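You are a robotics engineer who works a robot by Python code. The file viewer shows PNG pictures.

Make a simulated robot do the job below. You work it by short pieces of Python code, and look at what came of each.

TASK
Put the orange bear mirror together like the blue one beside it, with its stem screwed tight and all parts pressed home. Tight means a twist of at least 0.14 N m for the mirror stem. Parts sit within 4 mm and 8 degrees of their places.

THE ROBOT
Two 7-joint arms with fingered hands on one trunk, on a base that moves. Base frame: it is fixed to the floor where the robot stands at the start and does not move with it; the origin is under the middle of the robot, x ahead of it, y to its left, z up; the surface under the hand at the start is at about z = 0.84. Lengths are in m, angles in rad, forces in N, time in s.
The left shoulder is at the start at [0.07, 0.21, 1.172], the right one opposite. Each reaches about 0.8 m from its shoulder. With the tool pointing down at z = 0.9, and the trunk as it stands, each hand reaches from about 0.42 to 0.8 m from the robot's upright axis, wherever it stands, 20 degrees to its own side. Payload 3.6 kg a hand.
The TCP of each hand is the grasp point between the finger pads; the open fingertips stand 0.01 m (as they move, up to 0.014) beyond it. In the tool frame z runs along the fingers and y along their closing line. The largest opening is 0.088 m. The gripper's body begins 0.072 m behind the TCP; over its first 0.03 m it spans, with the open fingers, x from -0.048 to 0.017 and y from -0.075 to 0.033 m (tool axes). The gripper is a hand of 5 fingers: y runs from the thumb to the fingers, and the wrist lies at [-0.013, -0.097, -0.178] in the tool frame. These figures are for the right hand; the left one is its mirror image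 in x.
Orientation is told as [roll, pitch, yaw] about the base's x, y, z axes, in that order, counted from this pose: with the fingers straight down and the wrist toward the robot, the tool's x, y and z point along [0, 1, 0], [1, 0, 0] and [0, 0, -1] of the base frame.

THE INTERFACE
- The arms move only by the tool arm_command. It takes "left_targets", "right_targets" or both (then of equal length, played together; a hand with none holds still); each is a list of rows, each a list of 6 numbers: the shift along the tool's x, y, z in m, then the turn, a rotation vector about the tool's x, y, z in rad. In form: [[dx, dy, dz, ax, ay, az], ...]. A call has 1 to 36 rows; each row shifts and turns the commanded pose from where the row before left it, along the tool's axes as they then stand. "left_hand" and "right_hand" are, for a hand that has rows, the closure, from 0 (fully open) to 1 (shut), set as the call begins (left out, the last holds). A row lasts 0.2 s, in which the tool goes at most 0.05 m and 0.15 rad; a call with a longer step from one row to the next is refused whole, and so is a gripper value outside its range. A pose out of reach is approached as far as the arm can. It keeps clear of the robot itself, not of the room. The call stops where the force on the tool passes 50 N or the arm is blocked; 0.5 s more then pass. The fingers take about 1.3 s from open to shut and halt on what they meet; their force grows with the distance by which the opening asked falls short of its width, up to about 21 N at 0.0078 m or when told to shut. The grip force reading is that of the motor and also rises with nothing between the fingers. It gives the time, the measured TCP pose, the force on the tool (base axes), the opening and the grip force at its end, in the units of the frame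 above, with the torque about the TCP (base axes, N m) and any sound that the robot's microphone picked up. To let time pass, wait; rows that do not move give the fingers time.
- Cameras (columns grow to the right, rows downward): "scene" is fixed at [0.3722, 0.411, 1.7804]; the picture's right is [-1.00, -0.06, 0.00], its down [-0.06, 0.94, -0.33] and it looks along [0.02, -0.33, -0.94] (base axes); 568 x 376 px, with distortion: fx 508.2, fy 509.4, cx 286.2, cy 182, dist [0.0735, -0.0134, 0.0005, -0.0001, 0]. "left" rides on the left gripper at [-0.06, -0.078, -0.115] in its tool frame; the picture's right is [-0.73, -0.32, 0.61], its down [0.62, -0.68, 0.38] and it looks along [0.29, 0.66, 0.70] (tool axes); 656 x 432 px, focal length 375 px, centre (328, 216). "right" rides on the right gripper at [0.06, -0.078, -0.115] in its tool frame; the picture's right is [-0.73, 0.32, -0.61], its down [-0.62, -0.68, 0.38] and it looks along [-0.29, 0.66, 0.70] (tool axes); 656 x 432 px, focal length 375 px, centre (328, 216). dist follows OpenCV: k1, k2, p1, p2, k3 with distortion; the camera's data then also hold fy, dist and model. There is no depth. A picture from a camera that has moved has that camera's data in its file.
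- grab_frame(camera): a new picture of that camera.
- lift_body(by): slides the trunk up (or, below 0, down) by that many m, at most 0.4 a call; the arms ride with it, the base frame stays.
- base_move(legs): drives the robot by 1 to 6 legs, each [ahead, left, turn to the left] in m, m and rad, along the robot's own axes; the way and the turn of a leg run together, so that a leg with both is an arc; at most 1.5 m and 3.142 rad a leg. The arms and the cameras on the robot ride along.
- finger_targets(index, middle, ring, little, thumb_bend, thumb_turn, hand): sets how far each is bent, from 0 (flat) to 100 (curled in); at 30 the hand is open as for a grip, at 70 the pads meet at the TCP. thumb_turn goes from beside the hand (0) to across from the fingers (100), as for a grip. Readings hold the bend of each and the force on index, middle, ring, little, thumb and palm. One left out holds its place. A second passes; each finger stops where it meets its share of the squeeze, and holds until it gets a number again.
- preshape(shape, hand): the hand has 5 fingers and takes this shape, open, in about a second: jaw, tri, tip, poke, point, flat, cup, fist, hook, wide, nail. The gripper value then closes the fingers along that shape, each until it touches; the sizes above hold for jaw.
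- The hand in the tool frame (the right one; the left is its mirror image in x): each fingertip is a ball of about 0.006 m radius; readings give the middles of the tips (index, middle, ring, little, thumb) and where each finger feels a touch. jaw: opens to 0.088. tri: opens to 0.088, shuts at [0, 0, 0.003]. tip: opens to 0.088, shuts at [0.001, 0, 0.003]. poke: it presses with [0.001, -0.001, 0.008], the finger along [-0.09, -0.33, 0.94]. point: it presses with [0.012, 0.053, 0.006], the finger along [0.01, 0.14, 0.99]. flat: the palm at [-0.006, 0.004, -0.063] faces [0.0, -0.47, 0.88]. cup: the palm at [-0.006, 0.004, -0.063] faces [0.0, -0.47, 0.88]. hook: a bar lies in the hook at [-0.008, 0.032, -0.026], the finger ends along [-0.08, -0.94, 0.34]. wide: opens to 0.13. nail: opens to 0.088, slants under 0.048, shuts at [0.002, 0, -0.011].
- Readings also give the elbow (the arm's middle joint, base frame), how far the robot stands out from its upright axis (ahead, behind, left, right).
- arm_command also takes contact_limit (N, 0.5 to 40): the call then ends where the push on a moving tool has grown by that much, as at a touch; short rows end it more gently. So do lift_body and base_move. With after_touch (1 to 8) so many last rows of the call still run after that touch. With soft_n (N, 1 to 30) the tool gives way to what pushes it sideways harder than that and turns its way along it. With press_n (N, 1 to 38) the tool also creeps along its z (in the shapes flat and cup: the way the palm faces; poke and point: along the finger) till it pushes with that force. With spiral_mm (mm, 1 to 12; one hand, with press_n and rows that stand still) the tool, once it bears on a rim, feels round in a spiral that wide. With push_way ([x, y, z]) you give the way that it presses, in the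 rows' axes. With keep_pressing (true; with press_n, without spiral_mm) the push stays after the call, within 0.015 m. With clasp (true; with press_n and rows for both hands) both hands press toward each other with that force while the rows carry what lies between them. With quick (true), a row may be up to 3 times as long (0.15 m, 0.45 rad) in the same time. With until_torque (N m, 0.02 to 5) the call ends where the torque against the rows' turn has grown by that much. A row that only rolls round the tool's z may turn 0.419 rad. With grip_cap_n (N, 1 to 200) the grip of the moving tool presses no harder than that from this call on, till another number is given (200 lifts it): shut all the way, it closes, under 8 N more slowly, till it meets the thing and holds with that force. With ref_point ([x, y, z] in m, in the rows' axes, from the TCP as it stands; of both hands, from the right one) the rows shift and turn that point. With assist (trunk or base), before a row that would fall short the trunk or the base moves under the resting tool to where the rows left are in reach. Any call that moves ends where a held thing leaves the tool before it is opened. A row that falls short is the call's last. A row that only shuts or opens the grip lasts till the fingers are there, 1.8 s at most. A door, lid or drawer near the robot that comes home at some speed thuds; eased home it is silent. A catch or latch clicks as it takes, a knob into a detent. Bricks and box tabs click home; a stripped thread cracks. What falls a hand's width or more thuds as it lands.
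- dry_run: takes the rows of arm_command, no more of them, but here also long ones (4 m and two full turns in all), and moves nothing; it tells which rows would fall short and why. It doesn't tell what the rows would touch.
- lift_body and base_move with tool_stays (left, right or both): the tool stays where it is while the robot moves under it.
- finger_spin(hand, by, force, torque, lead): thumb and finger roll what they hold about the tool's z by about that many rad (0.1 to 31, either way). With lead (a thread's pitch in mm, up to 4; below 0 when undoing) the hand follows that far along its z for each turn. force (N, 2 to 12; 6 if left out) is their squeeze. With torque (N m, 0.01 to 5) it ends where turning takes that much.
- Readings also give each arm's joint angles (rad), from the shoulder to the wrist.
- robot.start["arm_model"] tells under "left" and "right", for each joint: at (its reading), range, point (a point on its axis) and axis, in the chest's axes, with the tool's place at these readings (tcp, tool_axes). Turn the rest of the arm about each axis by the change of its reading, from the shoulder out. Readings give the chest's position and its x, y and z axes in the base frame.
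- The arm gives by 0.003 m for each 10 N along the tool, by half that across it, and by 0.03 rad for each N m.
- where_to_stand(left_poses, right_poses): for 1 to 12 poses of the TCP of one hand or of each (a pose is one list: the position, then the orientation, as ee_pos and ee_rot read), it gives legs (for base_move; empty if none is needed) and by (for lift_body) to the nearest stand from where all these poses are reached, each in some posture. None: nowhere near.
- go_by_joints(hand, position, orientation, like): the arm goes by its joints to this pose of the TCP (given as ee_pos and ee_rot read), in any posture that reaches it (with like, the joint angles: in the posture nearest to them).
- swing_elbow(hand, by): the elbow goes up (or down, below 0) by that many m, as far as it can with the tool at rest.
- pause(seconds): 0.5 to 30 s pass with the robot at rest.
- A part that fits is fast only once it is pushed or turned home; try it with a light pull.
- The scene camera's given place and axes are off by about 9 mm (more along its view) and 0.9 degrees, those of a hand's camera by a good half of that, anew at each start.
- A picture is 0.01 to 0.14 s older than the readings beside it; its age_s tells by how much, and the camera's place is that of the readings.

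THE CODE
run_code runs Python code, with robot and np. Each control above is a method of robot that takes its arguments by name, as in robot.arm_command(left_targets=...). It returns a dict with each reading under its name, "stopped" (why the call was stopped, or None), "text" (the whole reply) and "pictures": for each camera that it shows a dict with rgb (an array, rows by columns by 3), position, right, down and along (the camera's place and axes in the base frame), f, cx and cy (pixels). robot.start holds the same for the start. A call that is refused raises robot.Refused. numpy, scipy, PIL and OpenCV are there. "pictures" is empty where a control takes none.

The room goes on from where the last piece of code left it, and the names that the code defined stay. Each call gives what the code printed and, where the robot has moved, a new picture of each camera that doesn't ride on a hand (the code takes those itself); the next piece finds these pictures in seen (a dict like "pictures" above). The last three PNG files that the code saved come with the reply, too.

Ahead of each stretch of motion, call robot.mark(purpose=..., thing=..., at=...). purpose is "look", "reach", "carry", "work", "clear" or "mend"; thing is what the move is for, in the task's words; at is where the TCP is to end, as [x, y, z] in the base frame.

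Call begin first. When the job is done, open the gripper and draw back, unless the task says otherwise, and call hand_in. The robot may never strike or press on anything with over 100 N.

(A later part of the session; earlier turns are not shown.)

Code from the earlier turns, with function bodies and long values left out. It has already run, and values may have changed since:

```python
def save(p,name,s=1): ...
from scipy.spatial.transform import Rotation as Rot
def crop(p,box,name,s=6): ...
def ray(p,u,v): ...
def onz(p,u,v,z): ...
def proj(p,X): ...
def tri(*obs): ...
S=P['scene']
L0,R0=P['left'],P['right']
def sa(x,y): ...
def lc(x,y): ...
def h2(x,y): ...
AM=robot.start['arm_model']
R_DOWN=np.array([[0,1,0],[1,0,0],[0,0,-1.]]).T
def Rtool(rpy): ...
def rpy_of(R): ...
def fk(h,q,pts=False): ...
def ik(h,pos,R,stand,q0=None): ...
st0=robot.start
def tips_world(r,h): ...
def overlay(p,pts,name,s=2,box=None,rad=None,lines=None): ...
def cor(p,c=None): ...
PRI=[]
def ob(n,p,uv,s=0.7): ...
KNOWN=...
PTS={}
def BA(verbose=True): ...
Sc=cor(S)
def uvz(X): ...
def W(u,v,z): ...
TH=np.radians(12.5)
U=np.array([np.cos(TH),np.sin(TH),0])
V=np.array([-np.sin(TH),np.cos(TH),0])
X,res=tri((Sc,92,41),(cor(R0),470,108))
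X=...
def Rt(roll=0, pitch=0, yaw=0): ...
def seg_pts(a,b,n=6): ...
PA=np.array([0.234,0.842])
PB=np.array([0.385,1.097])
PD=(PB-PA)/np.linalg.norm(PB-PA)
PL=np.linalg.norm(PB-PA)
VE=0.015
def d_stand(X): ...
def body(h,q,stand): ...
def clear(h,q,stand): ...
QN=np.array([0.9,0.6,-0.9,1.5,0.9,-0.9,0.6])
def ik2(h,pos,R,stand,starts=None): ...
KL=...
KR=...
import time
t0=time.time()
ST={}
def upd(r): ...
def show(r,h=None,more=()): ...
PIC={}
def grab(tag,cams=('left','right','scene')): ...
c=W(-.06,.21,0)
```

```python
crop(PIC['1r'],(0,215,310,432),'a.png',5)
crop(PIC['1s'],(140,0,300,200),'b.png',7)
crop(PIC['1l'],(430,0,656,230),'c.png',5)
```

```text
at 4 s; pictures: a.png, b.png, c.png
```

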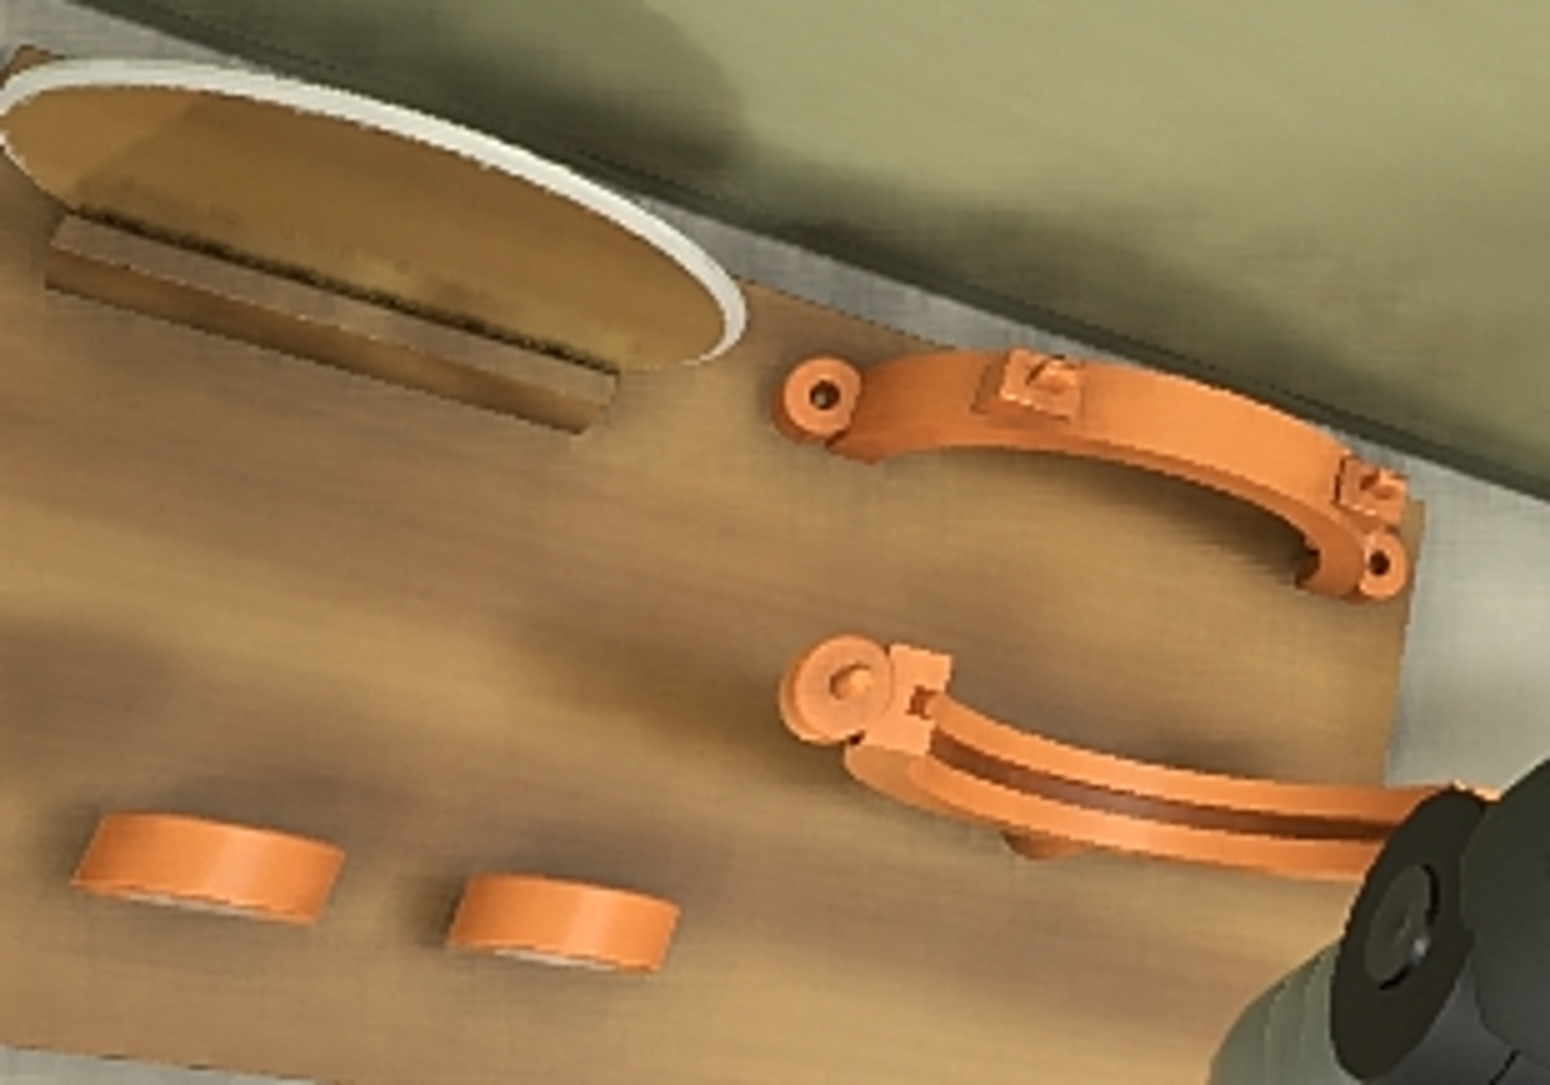

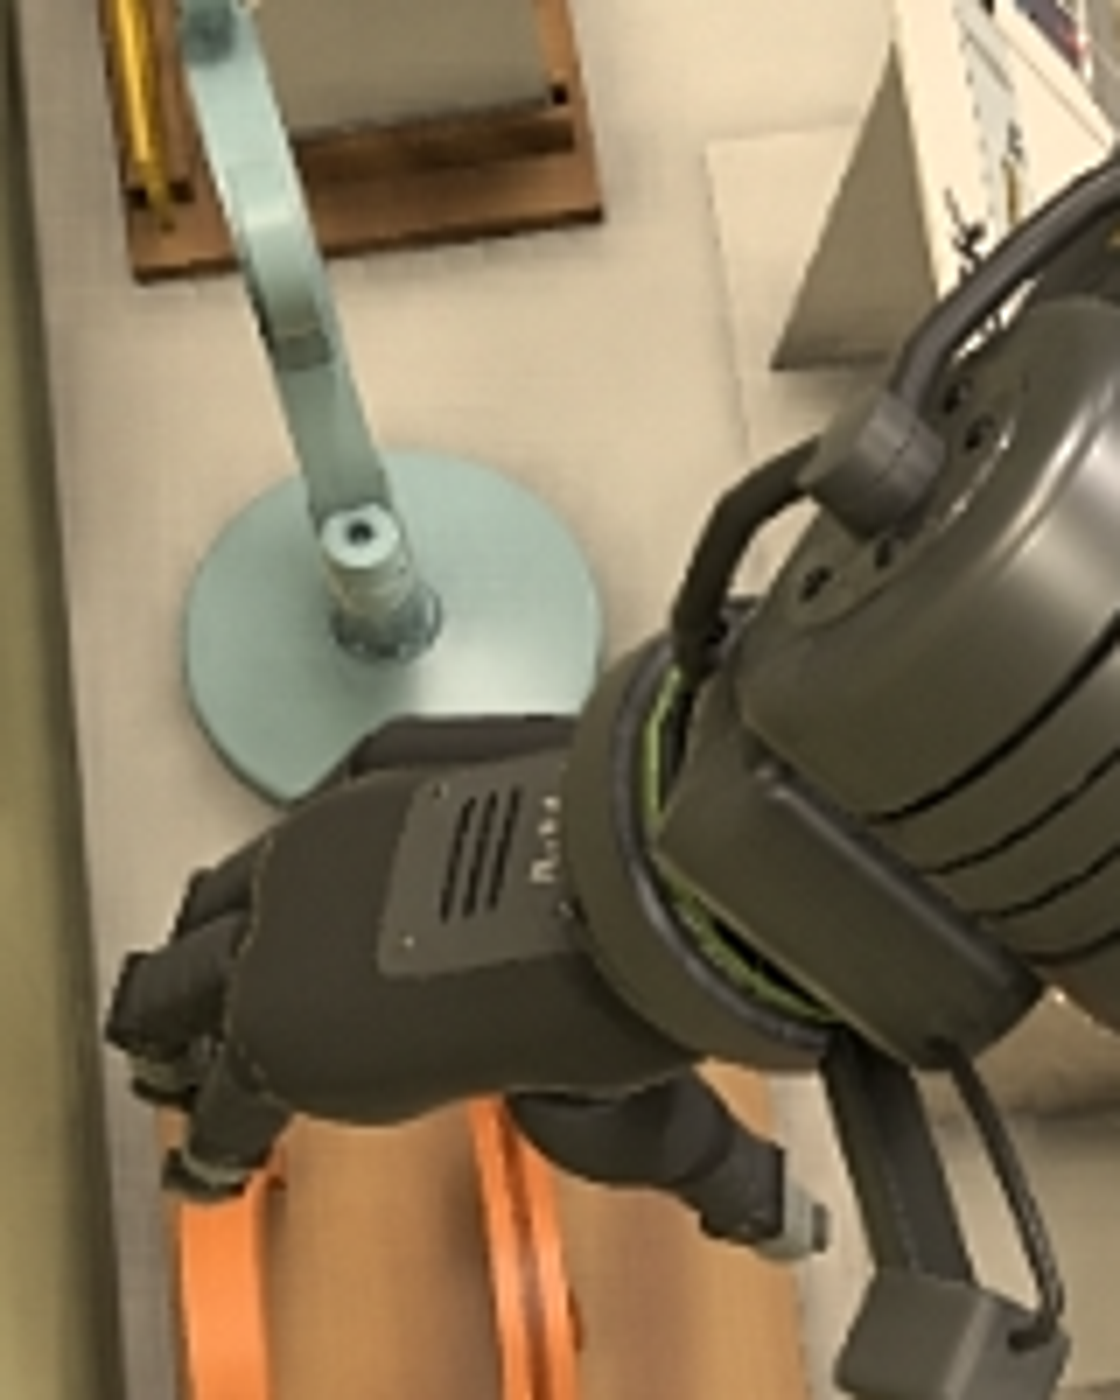

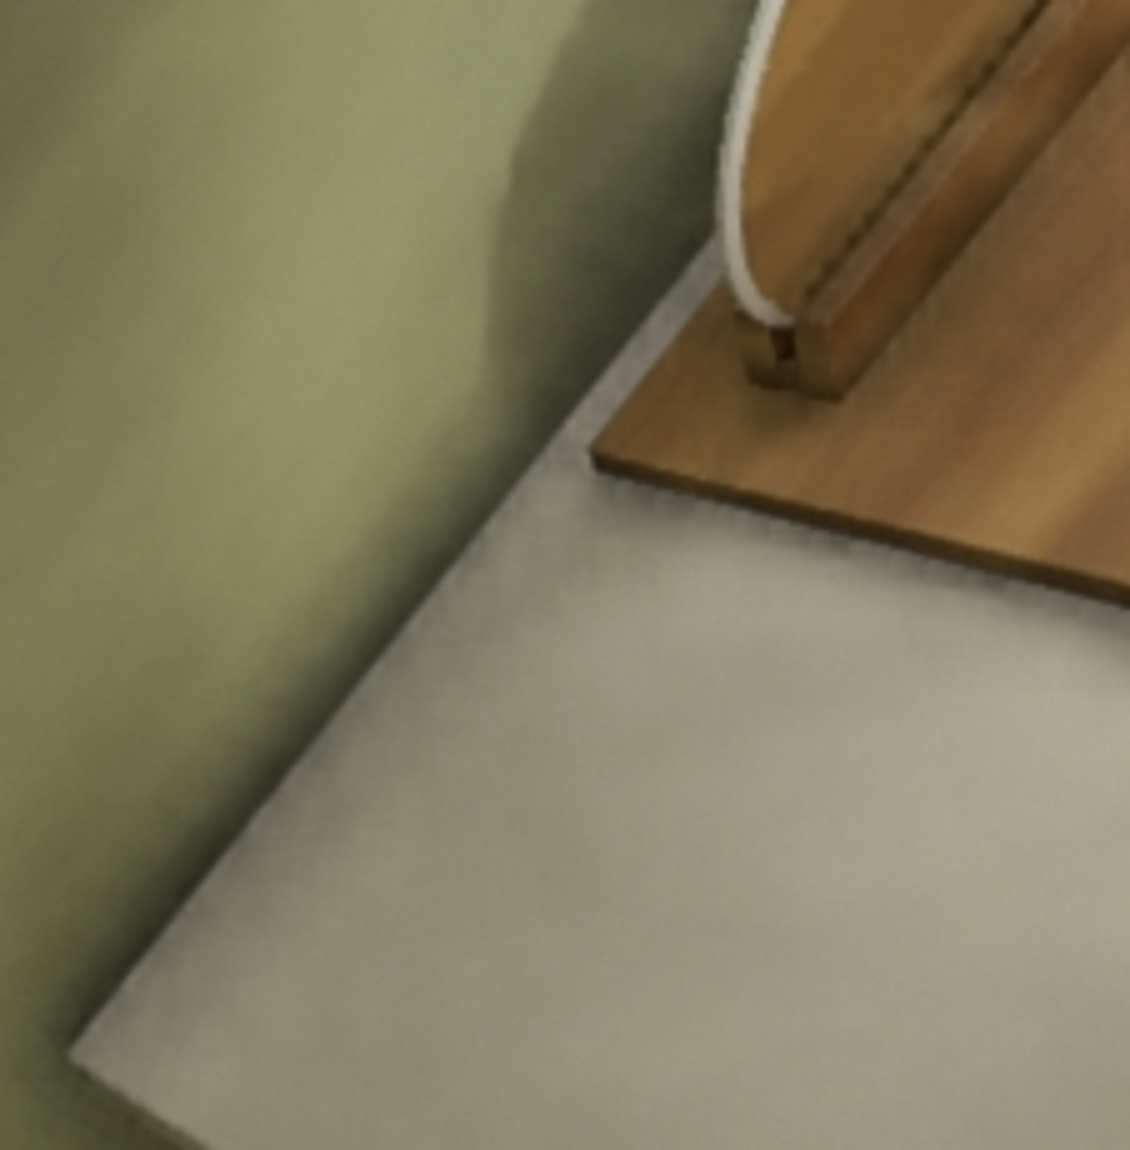

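```python
def cz(box,s): return lambda x,y:(box[0]+x/s-.5,box[1]+y/s-.5)
a=cz((0,215),5);p=PIC['1r']
ob('upL',p,a(824,395));ob('upR',p,a(1380,565));ob('lowL',p,a(858,680),1.2);ob('b1',p,a(1424,503));ob('b4',p,a(20,45))
ob('rackL',p,a(47,285));ob('rackR',p,a(582,434));ob('rackLt',p,a(52,246))
a=cz((430,0),5);p=PIC['1l']
ob('b4',p,a(590,452));ob('rackL',p,a(840,398));ob('rackLt',p,a(828,320))
ob('rackL',L0,lc(323,775));ob('rackR',L0,lc(608,462));ob('rackLt',L0,lc(300,737))
PRI.append(lambda X:[(X[k][2]-X['b1'][2])/0.0005 for k in('rackL','rackR')]+list((X['rackL']-X['rackLt'])[:2]/0.0005))
a=cz((140,0),7);tr=tips_world(ST,'right')
KNOWN.append((PIC['1s'],tr[4],*a(790,1228),1.5))
BA()
def cur(h): return np.array(ST[h+'_ee_pos']),Rtool(ST[h+'_ee_rot'])
CMD={}
def rows_to(p0,R0_,way,step=0.04,astep=0.12,n=None):
    # way: list of (pos,R); returns rows along the polyline
    rows=[];p,R=np.array(p0,float),R0_
    for k,(p1,R1) in enumerate(way):
        p1=np.array(p1,float); rv=Rot.from_matrix(R.T@R1).as_rotvec()
        m=max(1,int(np.ceil(max(np.linalg.norm(p1-p)/step,np.linalg.norm(rv)/astep)-1e-9)))
        if n is not None: m=n[k]
        dp=(p1-p)/m; dR=Rot.from_rotvec(rv/m).as_matrix()
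        for i in range(m):
            rows.append([float(x) for x in np.r_[R.T@dp,rv/m]]); R=R@dR
        p=p1
    return rows
for h in('left','right'): CMD[h]=cur(h)
rl=rows_to(*CMD['left'],[(W(.335,.34,.98),Rt(0,0,-75))])
print(len(rl),robot.dry_run(left_targets=rl)['text'])
rr=rows_to(*CMD['right'],[(W(.46,.19,1.12),Rt(0,0,5)),(W(.477,.197,.99),Rt(0,0,15)),(W(.477,.197,.89),Rt(0,0,15))])
print(len(rr),robot.dry_run(right_targets=rr)['text'])
```

```text
cost 20.697330824600105
scene [ 5.3 -6.5  3.8] [ 0.62  0.53 -1.33] sd [3.6 3.7 3. ]
left [-6.   6.3 -2.7] [-0.43  0.09  0.27] sd [1.  1.2 2. ]
right [-0.3  2.  10.9] [0.83 0.35 0.09] sd [1.  0.8 2. ]
stempeg [0.4221 0.2948 0.92  ] uv 0.4759 0.1965 sd [2.1 1.5 4.8] [(-0.1, 0.2), (0.1, -0.0)]
upL [0.5639 0.1897 0.8602] uv 0.5916 0.0631 sd [2.  1.2 3. ] [(0.3, -0.2), (-0.2, -0.2), (-0.1, 0.0)]
b4 [0.5493 0.3602 0.8468] uv 0.6143 0.2327 sd [1.9 1.3 2.5] [(0.1, 0.2), (-0.6, 1.0), (0.1, 0.0), (-0.1, -1.1)]
b3 [0.3847 0.3218 0.847 ] uv 0.4452 0.2309 sd [1.7 1.4 2.6] [(0.1, 0.0), (0.2, -0.2)]
b1 [0.6282 0.029  0.847 ] uv 0.6196 -0.1077 sd [1.8 1.2 2.5] [(-0.4, -0.0), (-0.2, 0.7), (-0.0, -0.3)]
b2 [ 0.4633 -0.0094  0.847 ] uv 0.4502 -0.1095 sd [1.7 1.6 2.6] [(-0.2, -0.0)]
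upR [0.5997 0.0414 0.8602] uv 0.5945 -0.0894 sd [1.8 1.1 3. ] [(-0.0, 0.0), (0.1, 0.5), (-0.3, -0.7)]
lowR [0.5273 0.02   0.9457] uv 0.5191 -0.0946 sd [1.7 1.9 6.3] [(-0.1, 0.2), (0.1, 0.1)]
lowL [0.4914 0.1683 0.9457] uv 0.5161 0.0579 sd [2.  1.8 6.3] [(0.2, -0.4), (-0.4, -0.5)]
rackL [0.5122 0.3252 0.8471] uv 0.5704 0.2066 sd [1.8 1.3 2.5] [(0.2, -0.3), (0.3, -0.1), (0.3, 0.5)]
rackR [0.535  0.2274 0.847 ] uv 0.5715 0.1063 sd [1.8 1.2 2.6] [(0.2, -0.1), (0.0, 0.2)]
rackLt [0.512  0.325  0.8725] uv 0.5702 0.2065 sd [1.8 1.2 2.6] [(0.0, -0.1), (0.5, 0.9), (-0.7, -0.8)]
[(-0.0, 0.2), (-0.0, -0.0), (-0.5, -0.5), (0.2, -0.7), (0.2, 1.5), (0.6, 0.4), (-0.4, -0.1), (-0.9, -2.7), (-0.1, -0.9)]
9 every row is in reach
left fingertips at the last pose, as now bent (base frame): [[0.269, 0.358, 0.978], [0.282, 0.364, 0.977], [0.295, 0.37, 0.98], [0.305, 0.378, 0.996], [0.228, 0.448, 0.979]]
11 every row is in reach
right fingertips at the last pose, as now bent (base frame): [[0.464, 0.321, 0.889], [0.472, 0.309, 0.888], [0.478, 0.297, 0.891], [0.482, 0.284, 0.907], [0.379, 0.271, 0.89]]
at 4 s; pictures: scene
```

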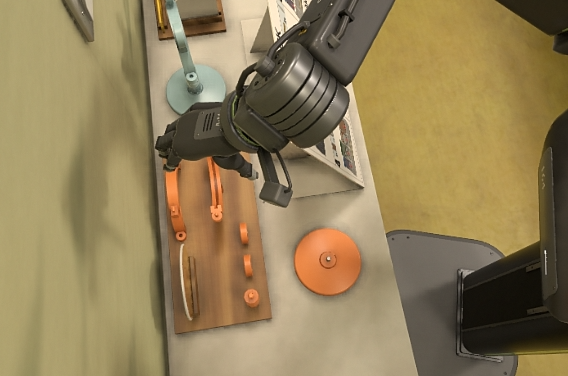

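```python
TH=np.radians(13.4); U=np.array([np.cos(TH),np.sin(TH),0]); V=np.array([-np.sin(TH),np.cos(TH),0])
Sc=cor(S)
for n in PTS: print(n,uvz(PTS[n]))
for n,(u,v,z) in dict(stud=(328,258,.875),st1=(364,187,.842),st2=(267,201,.842),t1=(291.5,142.5,1.095),tab1=(168,376,.84),tab2=(143,0,.84)).items():
    print(n,uvz(onz(Sc,u,v,z)))
VE=0.009;PA=np.array([0.235,0.842]);PB=np.array([0.386,1.097])
def stand_now():
    x,y,hd=ST['robot x, y, heading'];c=ST['chest position'];return (c[0],c[1],hd,c[2])
def clr(h): return np.round(clear(h,ST[h+'_joint angles'],stand_now()),3)
def move(left=None,right=None,n=None,step=0.04,astep=0.12,dry=False,**kw):
    ways={h:w for h,w in(('left',left),('right',right)) if w is not None}
    rows={h:rows_to(*CMD[h],w,step,astep,n[h] if isinstance(n,dict) else n) for h,w in ways.items()}
    m=max(len(r) for r in rows.values())
    for h in rows: rows[h]=rows[h]+[[0.]*6]*(m-len(rows[h]))
    args={h+'_targets':r for h,r in rows.items()}
    d=robot.dry_run(**args)
    if dry or 'every row is in reach' not in d['text']:
        print('DRY',m,d['text']); return None
    r=robot.arm_command(**args,**kw); upd(r)
    for h,w in ways.items():
        CMD[h]=(np.array(w[-1][0],float),w[-1][1]) if not r.get('stopped') and not kw.get('press_n') and not kw.get('soft_n') else cur(h)
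    show(r,list(ways)[0] if len(ways)==1 else None)
    return r
sp=PTS['stempeg']
robot.mark(purpose='reach',thing='mirror stem',at=[float(sp[0]),float(sp[1]),0.89])
upd(robot.preshape(shape='tip',hand='right')); upd(robot.preshape(shape='flat',hand='left'))
print(ST['right_fingertips'],ST['left_fingertips'])
r=move(left=[(W(.335,.335,.98),Rt(0,0,-75))],right=[(W(.475,.17,1.13),Rt(0,0,-12)),(W(.475,.19,1.0),Rt(0,0,-12))],n={'left':[9],'right':[4,5]},right_hand=0.35)
print(clr('right'),clr('left'),ST['right_elbow'],ST['left_elbow'],ST['right_fingertips'],ST['left_fingertips'])
grab('2'); save(PIC['2l'],'left.png',2); save(PIC['2r'],'right.png',2); save(PIC['2s'],'scene.png',3)
```

```text
stempeg [0.4789 0.189  0.92  ]
upL [0.5925 0.0538 0.8602]
b4 [0.6178 0.223  0.8468]
b3 [0.4487 0.2239 0.847 ]
b1 [ 0.6178 -0.1174  0.847 ]
b2 [ 0.4485 -0.1165  0.847 ]
upR [ 0.593  -0.0987  0.8602]
lowR [ 0.5176 -0.1028  0.9457]
lowL [0.517  0.0498 0.9457]
rackL [0.5736 0.1976 0.8471]
rackR [0.5731 0.0973 0.847 ]
rackLt [0.5734 0.1975 0.8725]
stud [0.3338 0.1402 0.875 ]
st1 [0.2344 0.0073 0.842 ]
st2 [0.4261 0.0075 0.842 ]
t1 [0.3844 0.0045 1.095 ]
tab1 [0.6358 0.2897 0.84  ]
tab2 [ 0.6305 -0.4946  0.84  ]
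[[0.0002, 0.0479, 0.0022], [-0.0066, -0.0031, -0.0394], [-0.0214, -0.0055, -0.0461], [-0.031, -0.0077, -0.0519], [-0.0004, -0.0502, 0.001]] [[-0.0082, 0.0761, -0.015], [0.0093, 0.0832, -0.0123], [0.0267, 0.0799, -0.0167], [0.0439, 0.0599, -0.0259], [-0.0408, 0.0434, -0.0382]]
t 9.0 stopped: None
left uvz [0.3354 0.3367 0.9808] rpy [ -0.2   0.  -75. ] F [-0.6, 0.8, 0.3] M [0.01, 0.0, 0.01] gap 0.0001 grip 0.0 ff [0.0, 0.0, 0.0, 0.0, 0.0, 0.0] q [-0.742, 1.471, 0.44, 2.478, 1.396, -0.805, -0.185]
right uvz [0.4735 0.186  1.0021] rpy [ -0.1  -0.1 -11.7] F [0.4, 0.9, -0.1] M [0.02, -0.02, 0.01] gap 0.0602 grip 0.2 ff [0.0, 0.1, 0.1, 0.0, 0.0, 0.0] q [1.71, -0.024, -1.888, 1.58, 1.028, -1.253, 1.684]
  > left joints allow a turn about the tool's z of: [1.745, 0.0]
  > right joints allow a turn about the tool's z of: [0.698, -2.269]
[0.106 0.138 0.134] [0.449 0.352 0.137] [0.2654, 0.0002, 1.2665] [0.0196, 0.7096, 1.2057] [[0.0001, 0.0337, 0.0034], [-0.0069, -0.0032, -0.0406], [-0.0214, -0.0055, -0.0461], [-0.031, -0.0077, -0.0519], [0.0, -0.0345, 0.004]] [[-0.0091, 0.0784, -0.017], [0.0096, 0.0894, -0.0159], [0.0269, 0.0816, -0.02], [0.0468, 0.0638, -0.0316], [-0.0342, 0.0482, -0.0402]]
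at 9 s; pictures: scene, left.png, right.png, scene.png
```

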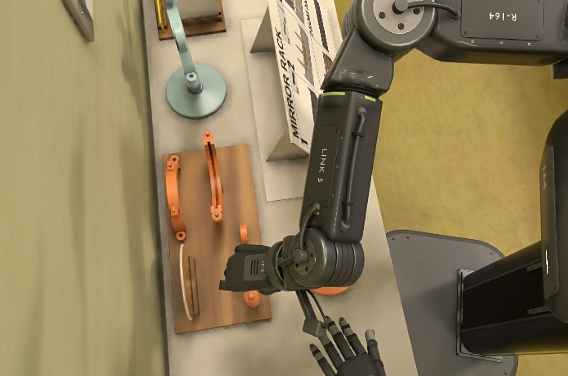

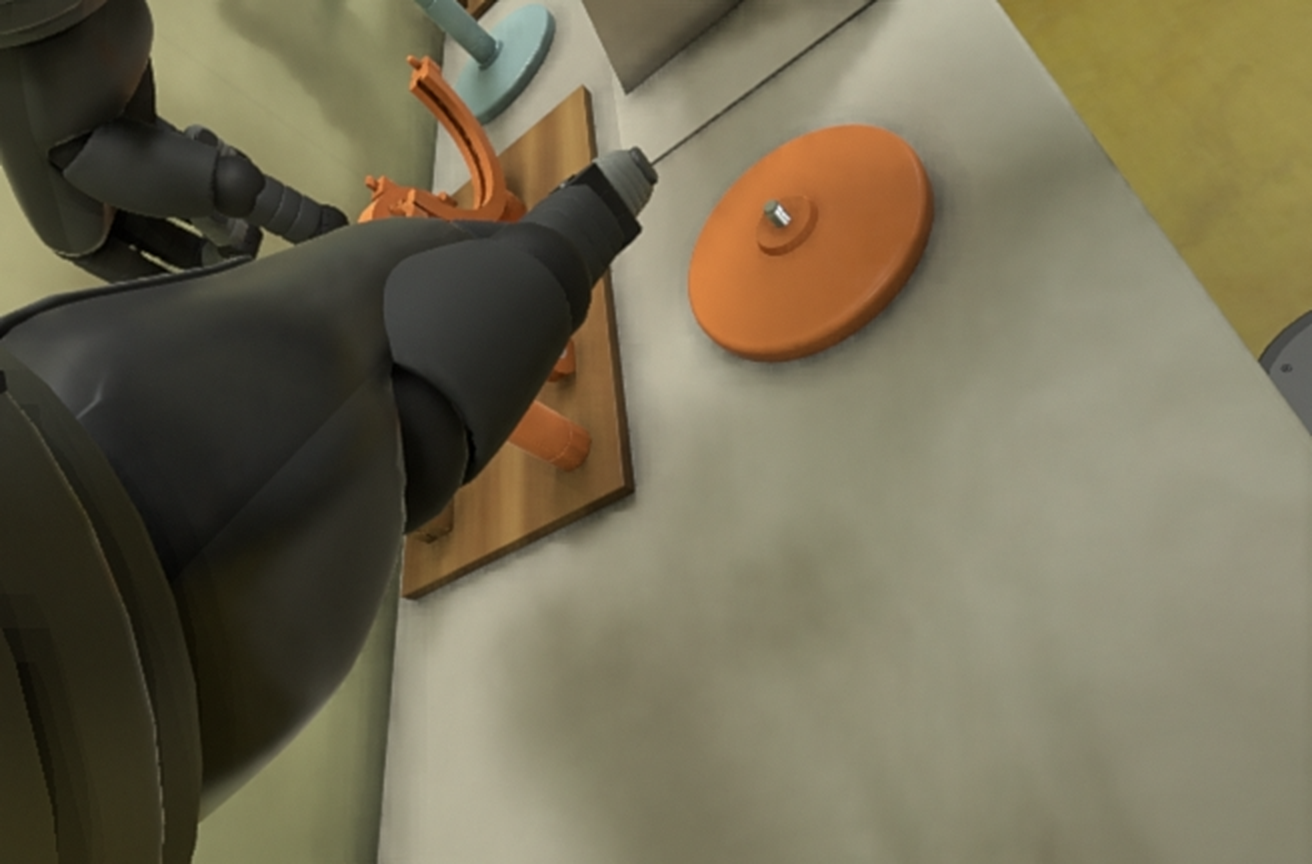

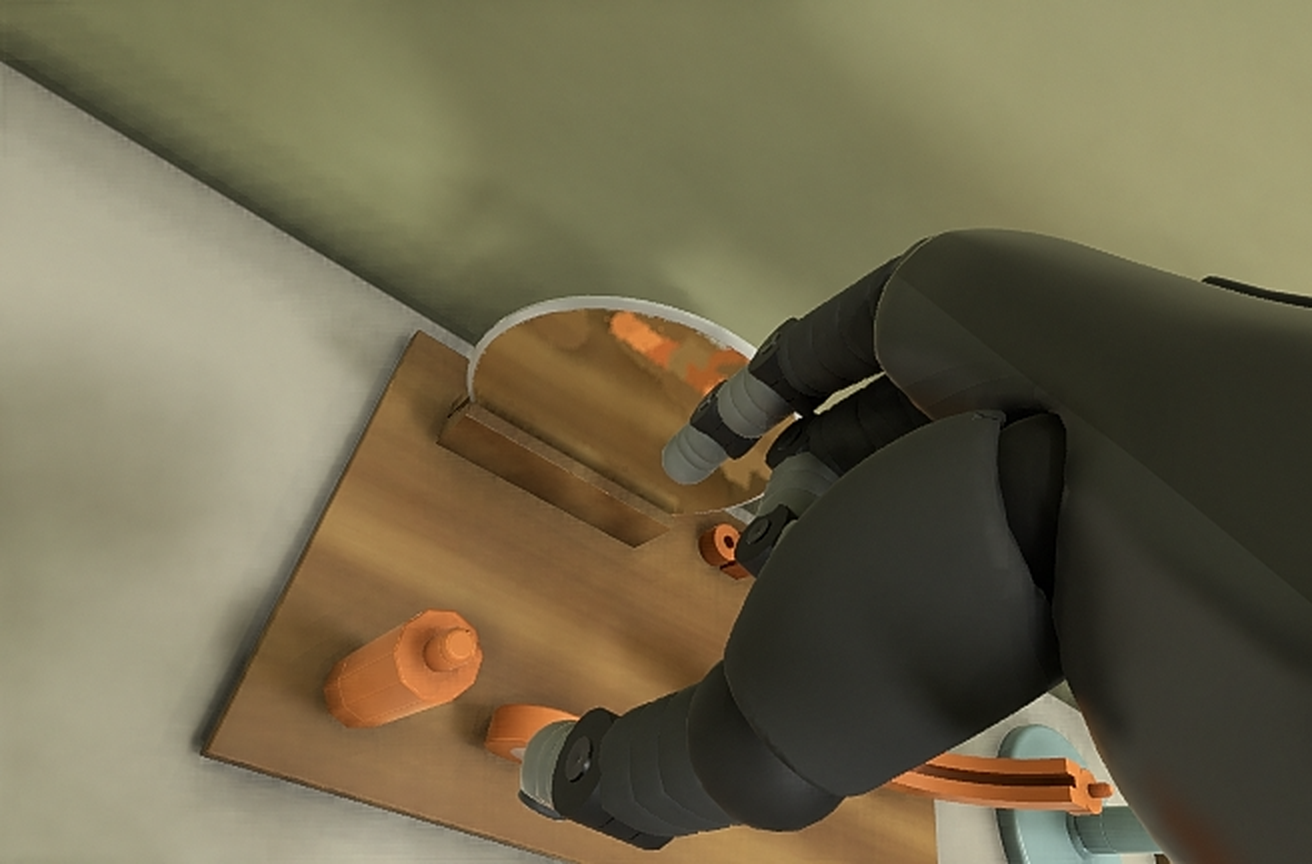

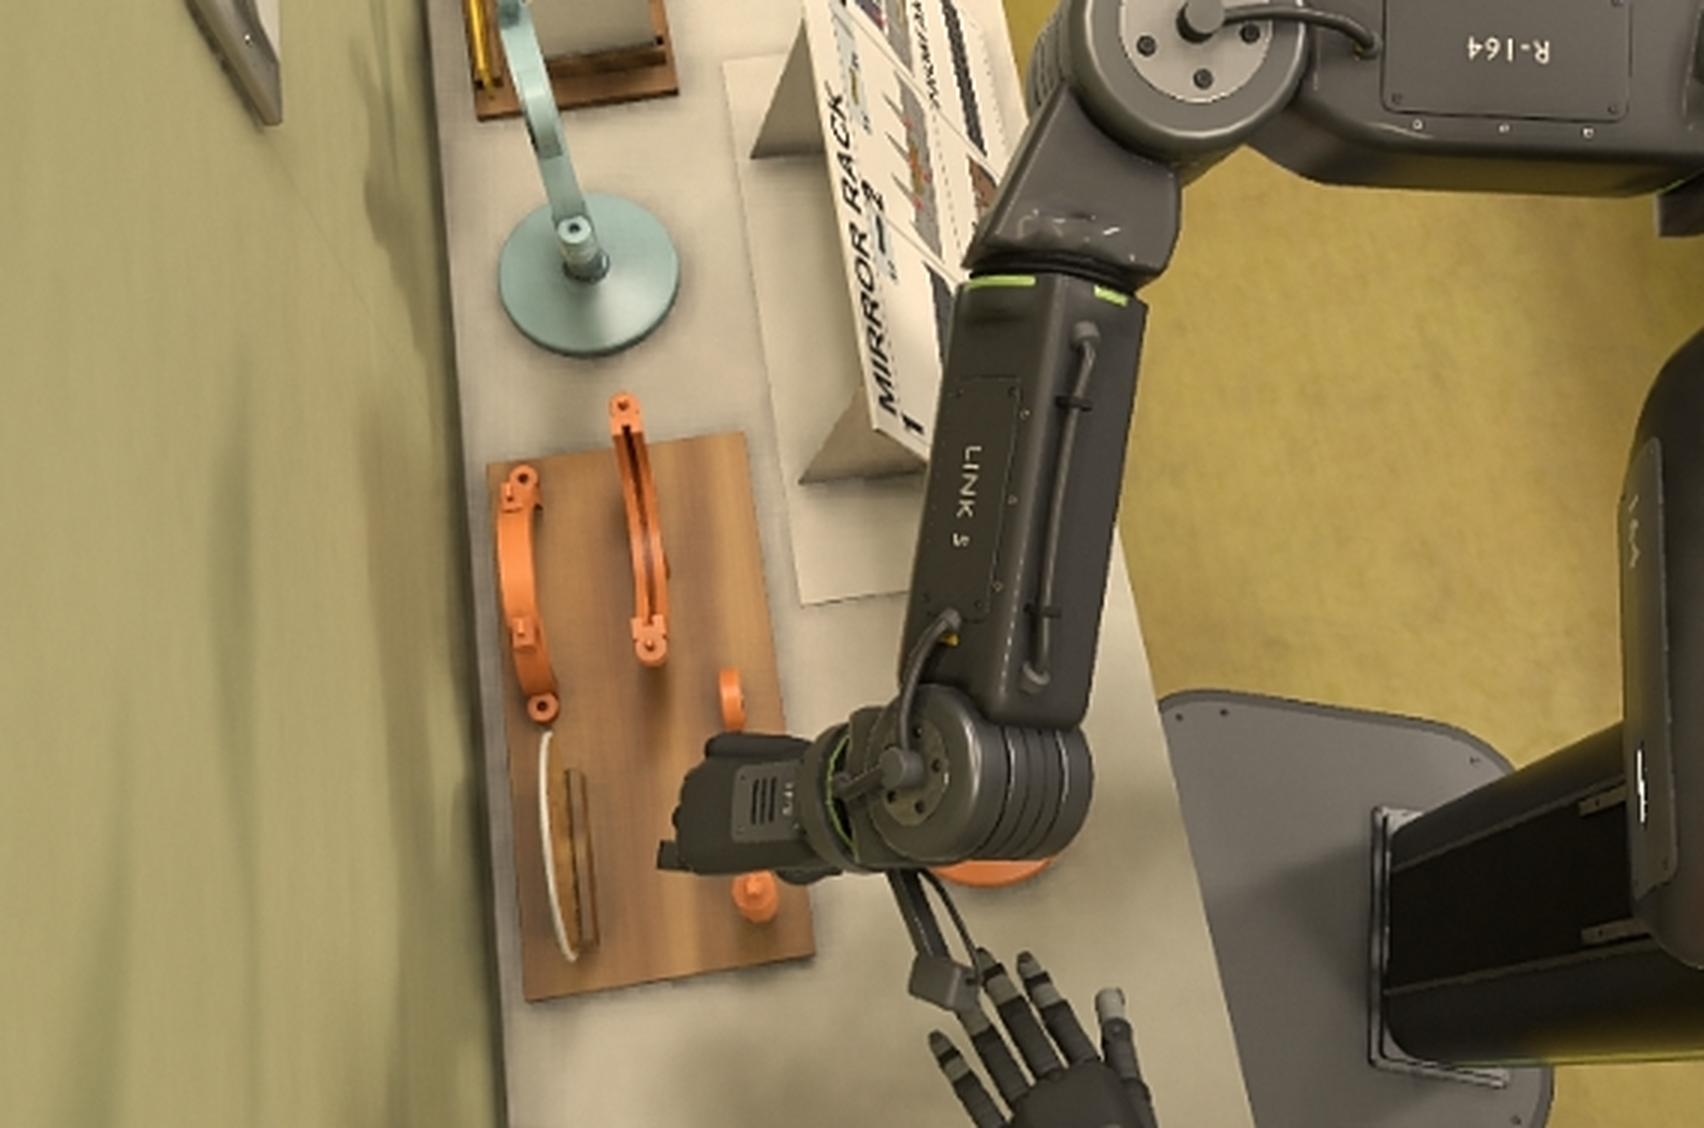

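```python
r=robot.grab_frame(camera='right'); print([k for k in r]); 
p,R=cur('right'); print(p+R@[0.06,-.078,-.115],PIC['2r']['position'],r['pictures']['right']['position'])
p,R=cur('left'); print(p+R@[-0.06,-.078,-.115],PIC['2l']['position'])
crop(PIC['2r'],(90,140,390,400),'a.png',5)
crop(PIC['2l'],(170,0,480,310),'b.png',4)
crop(PIC['2l'],(335,50,475,190),'c.png',9)
```

```text
['stopped', 'text', 'taken', 'pictures']
[0.33767485 0.34852468 1.11696189] [0.3382 0.3499 1.1169] [0.3382 0.3499 1.1169]
[0.15872251 0.44558316 1.09603908] [0.16   0.4459 1.096 ]
at 9 s; pictures: a.png, b.png, c.png
```

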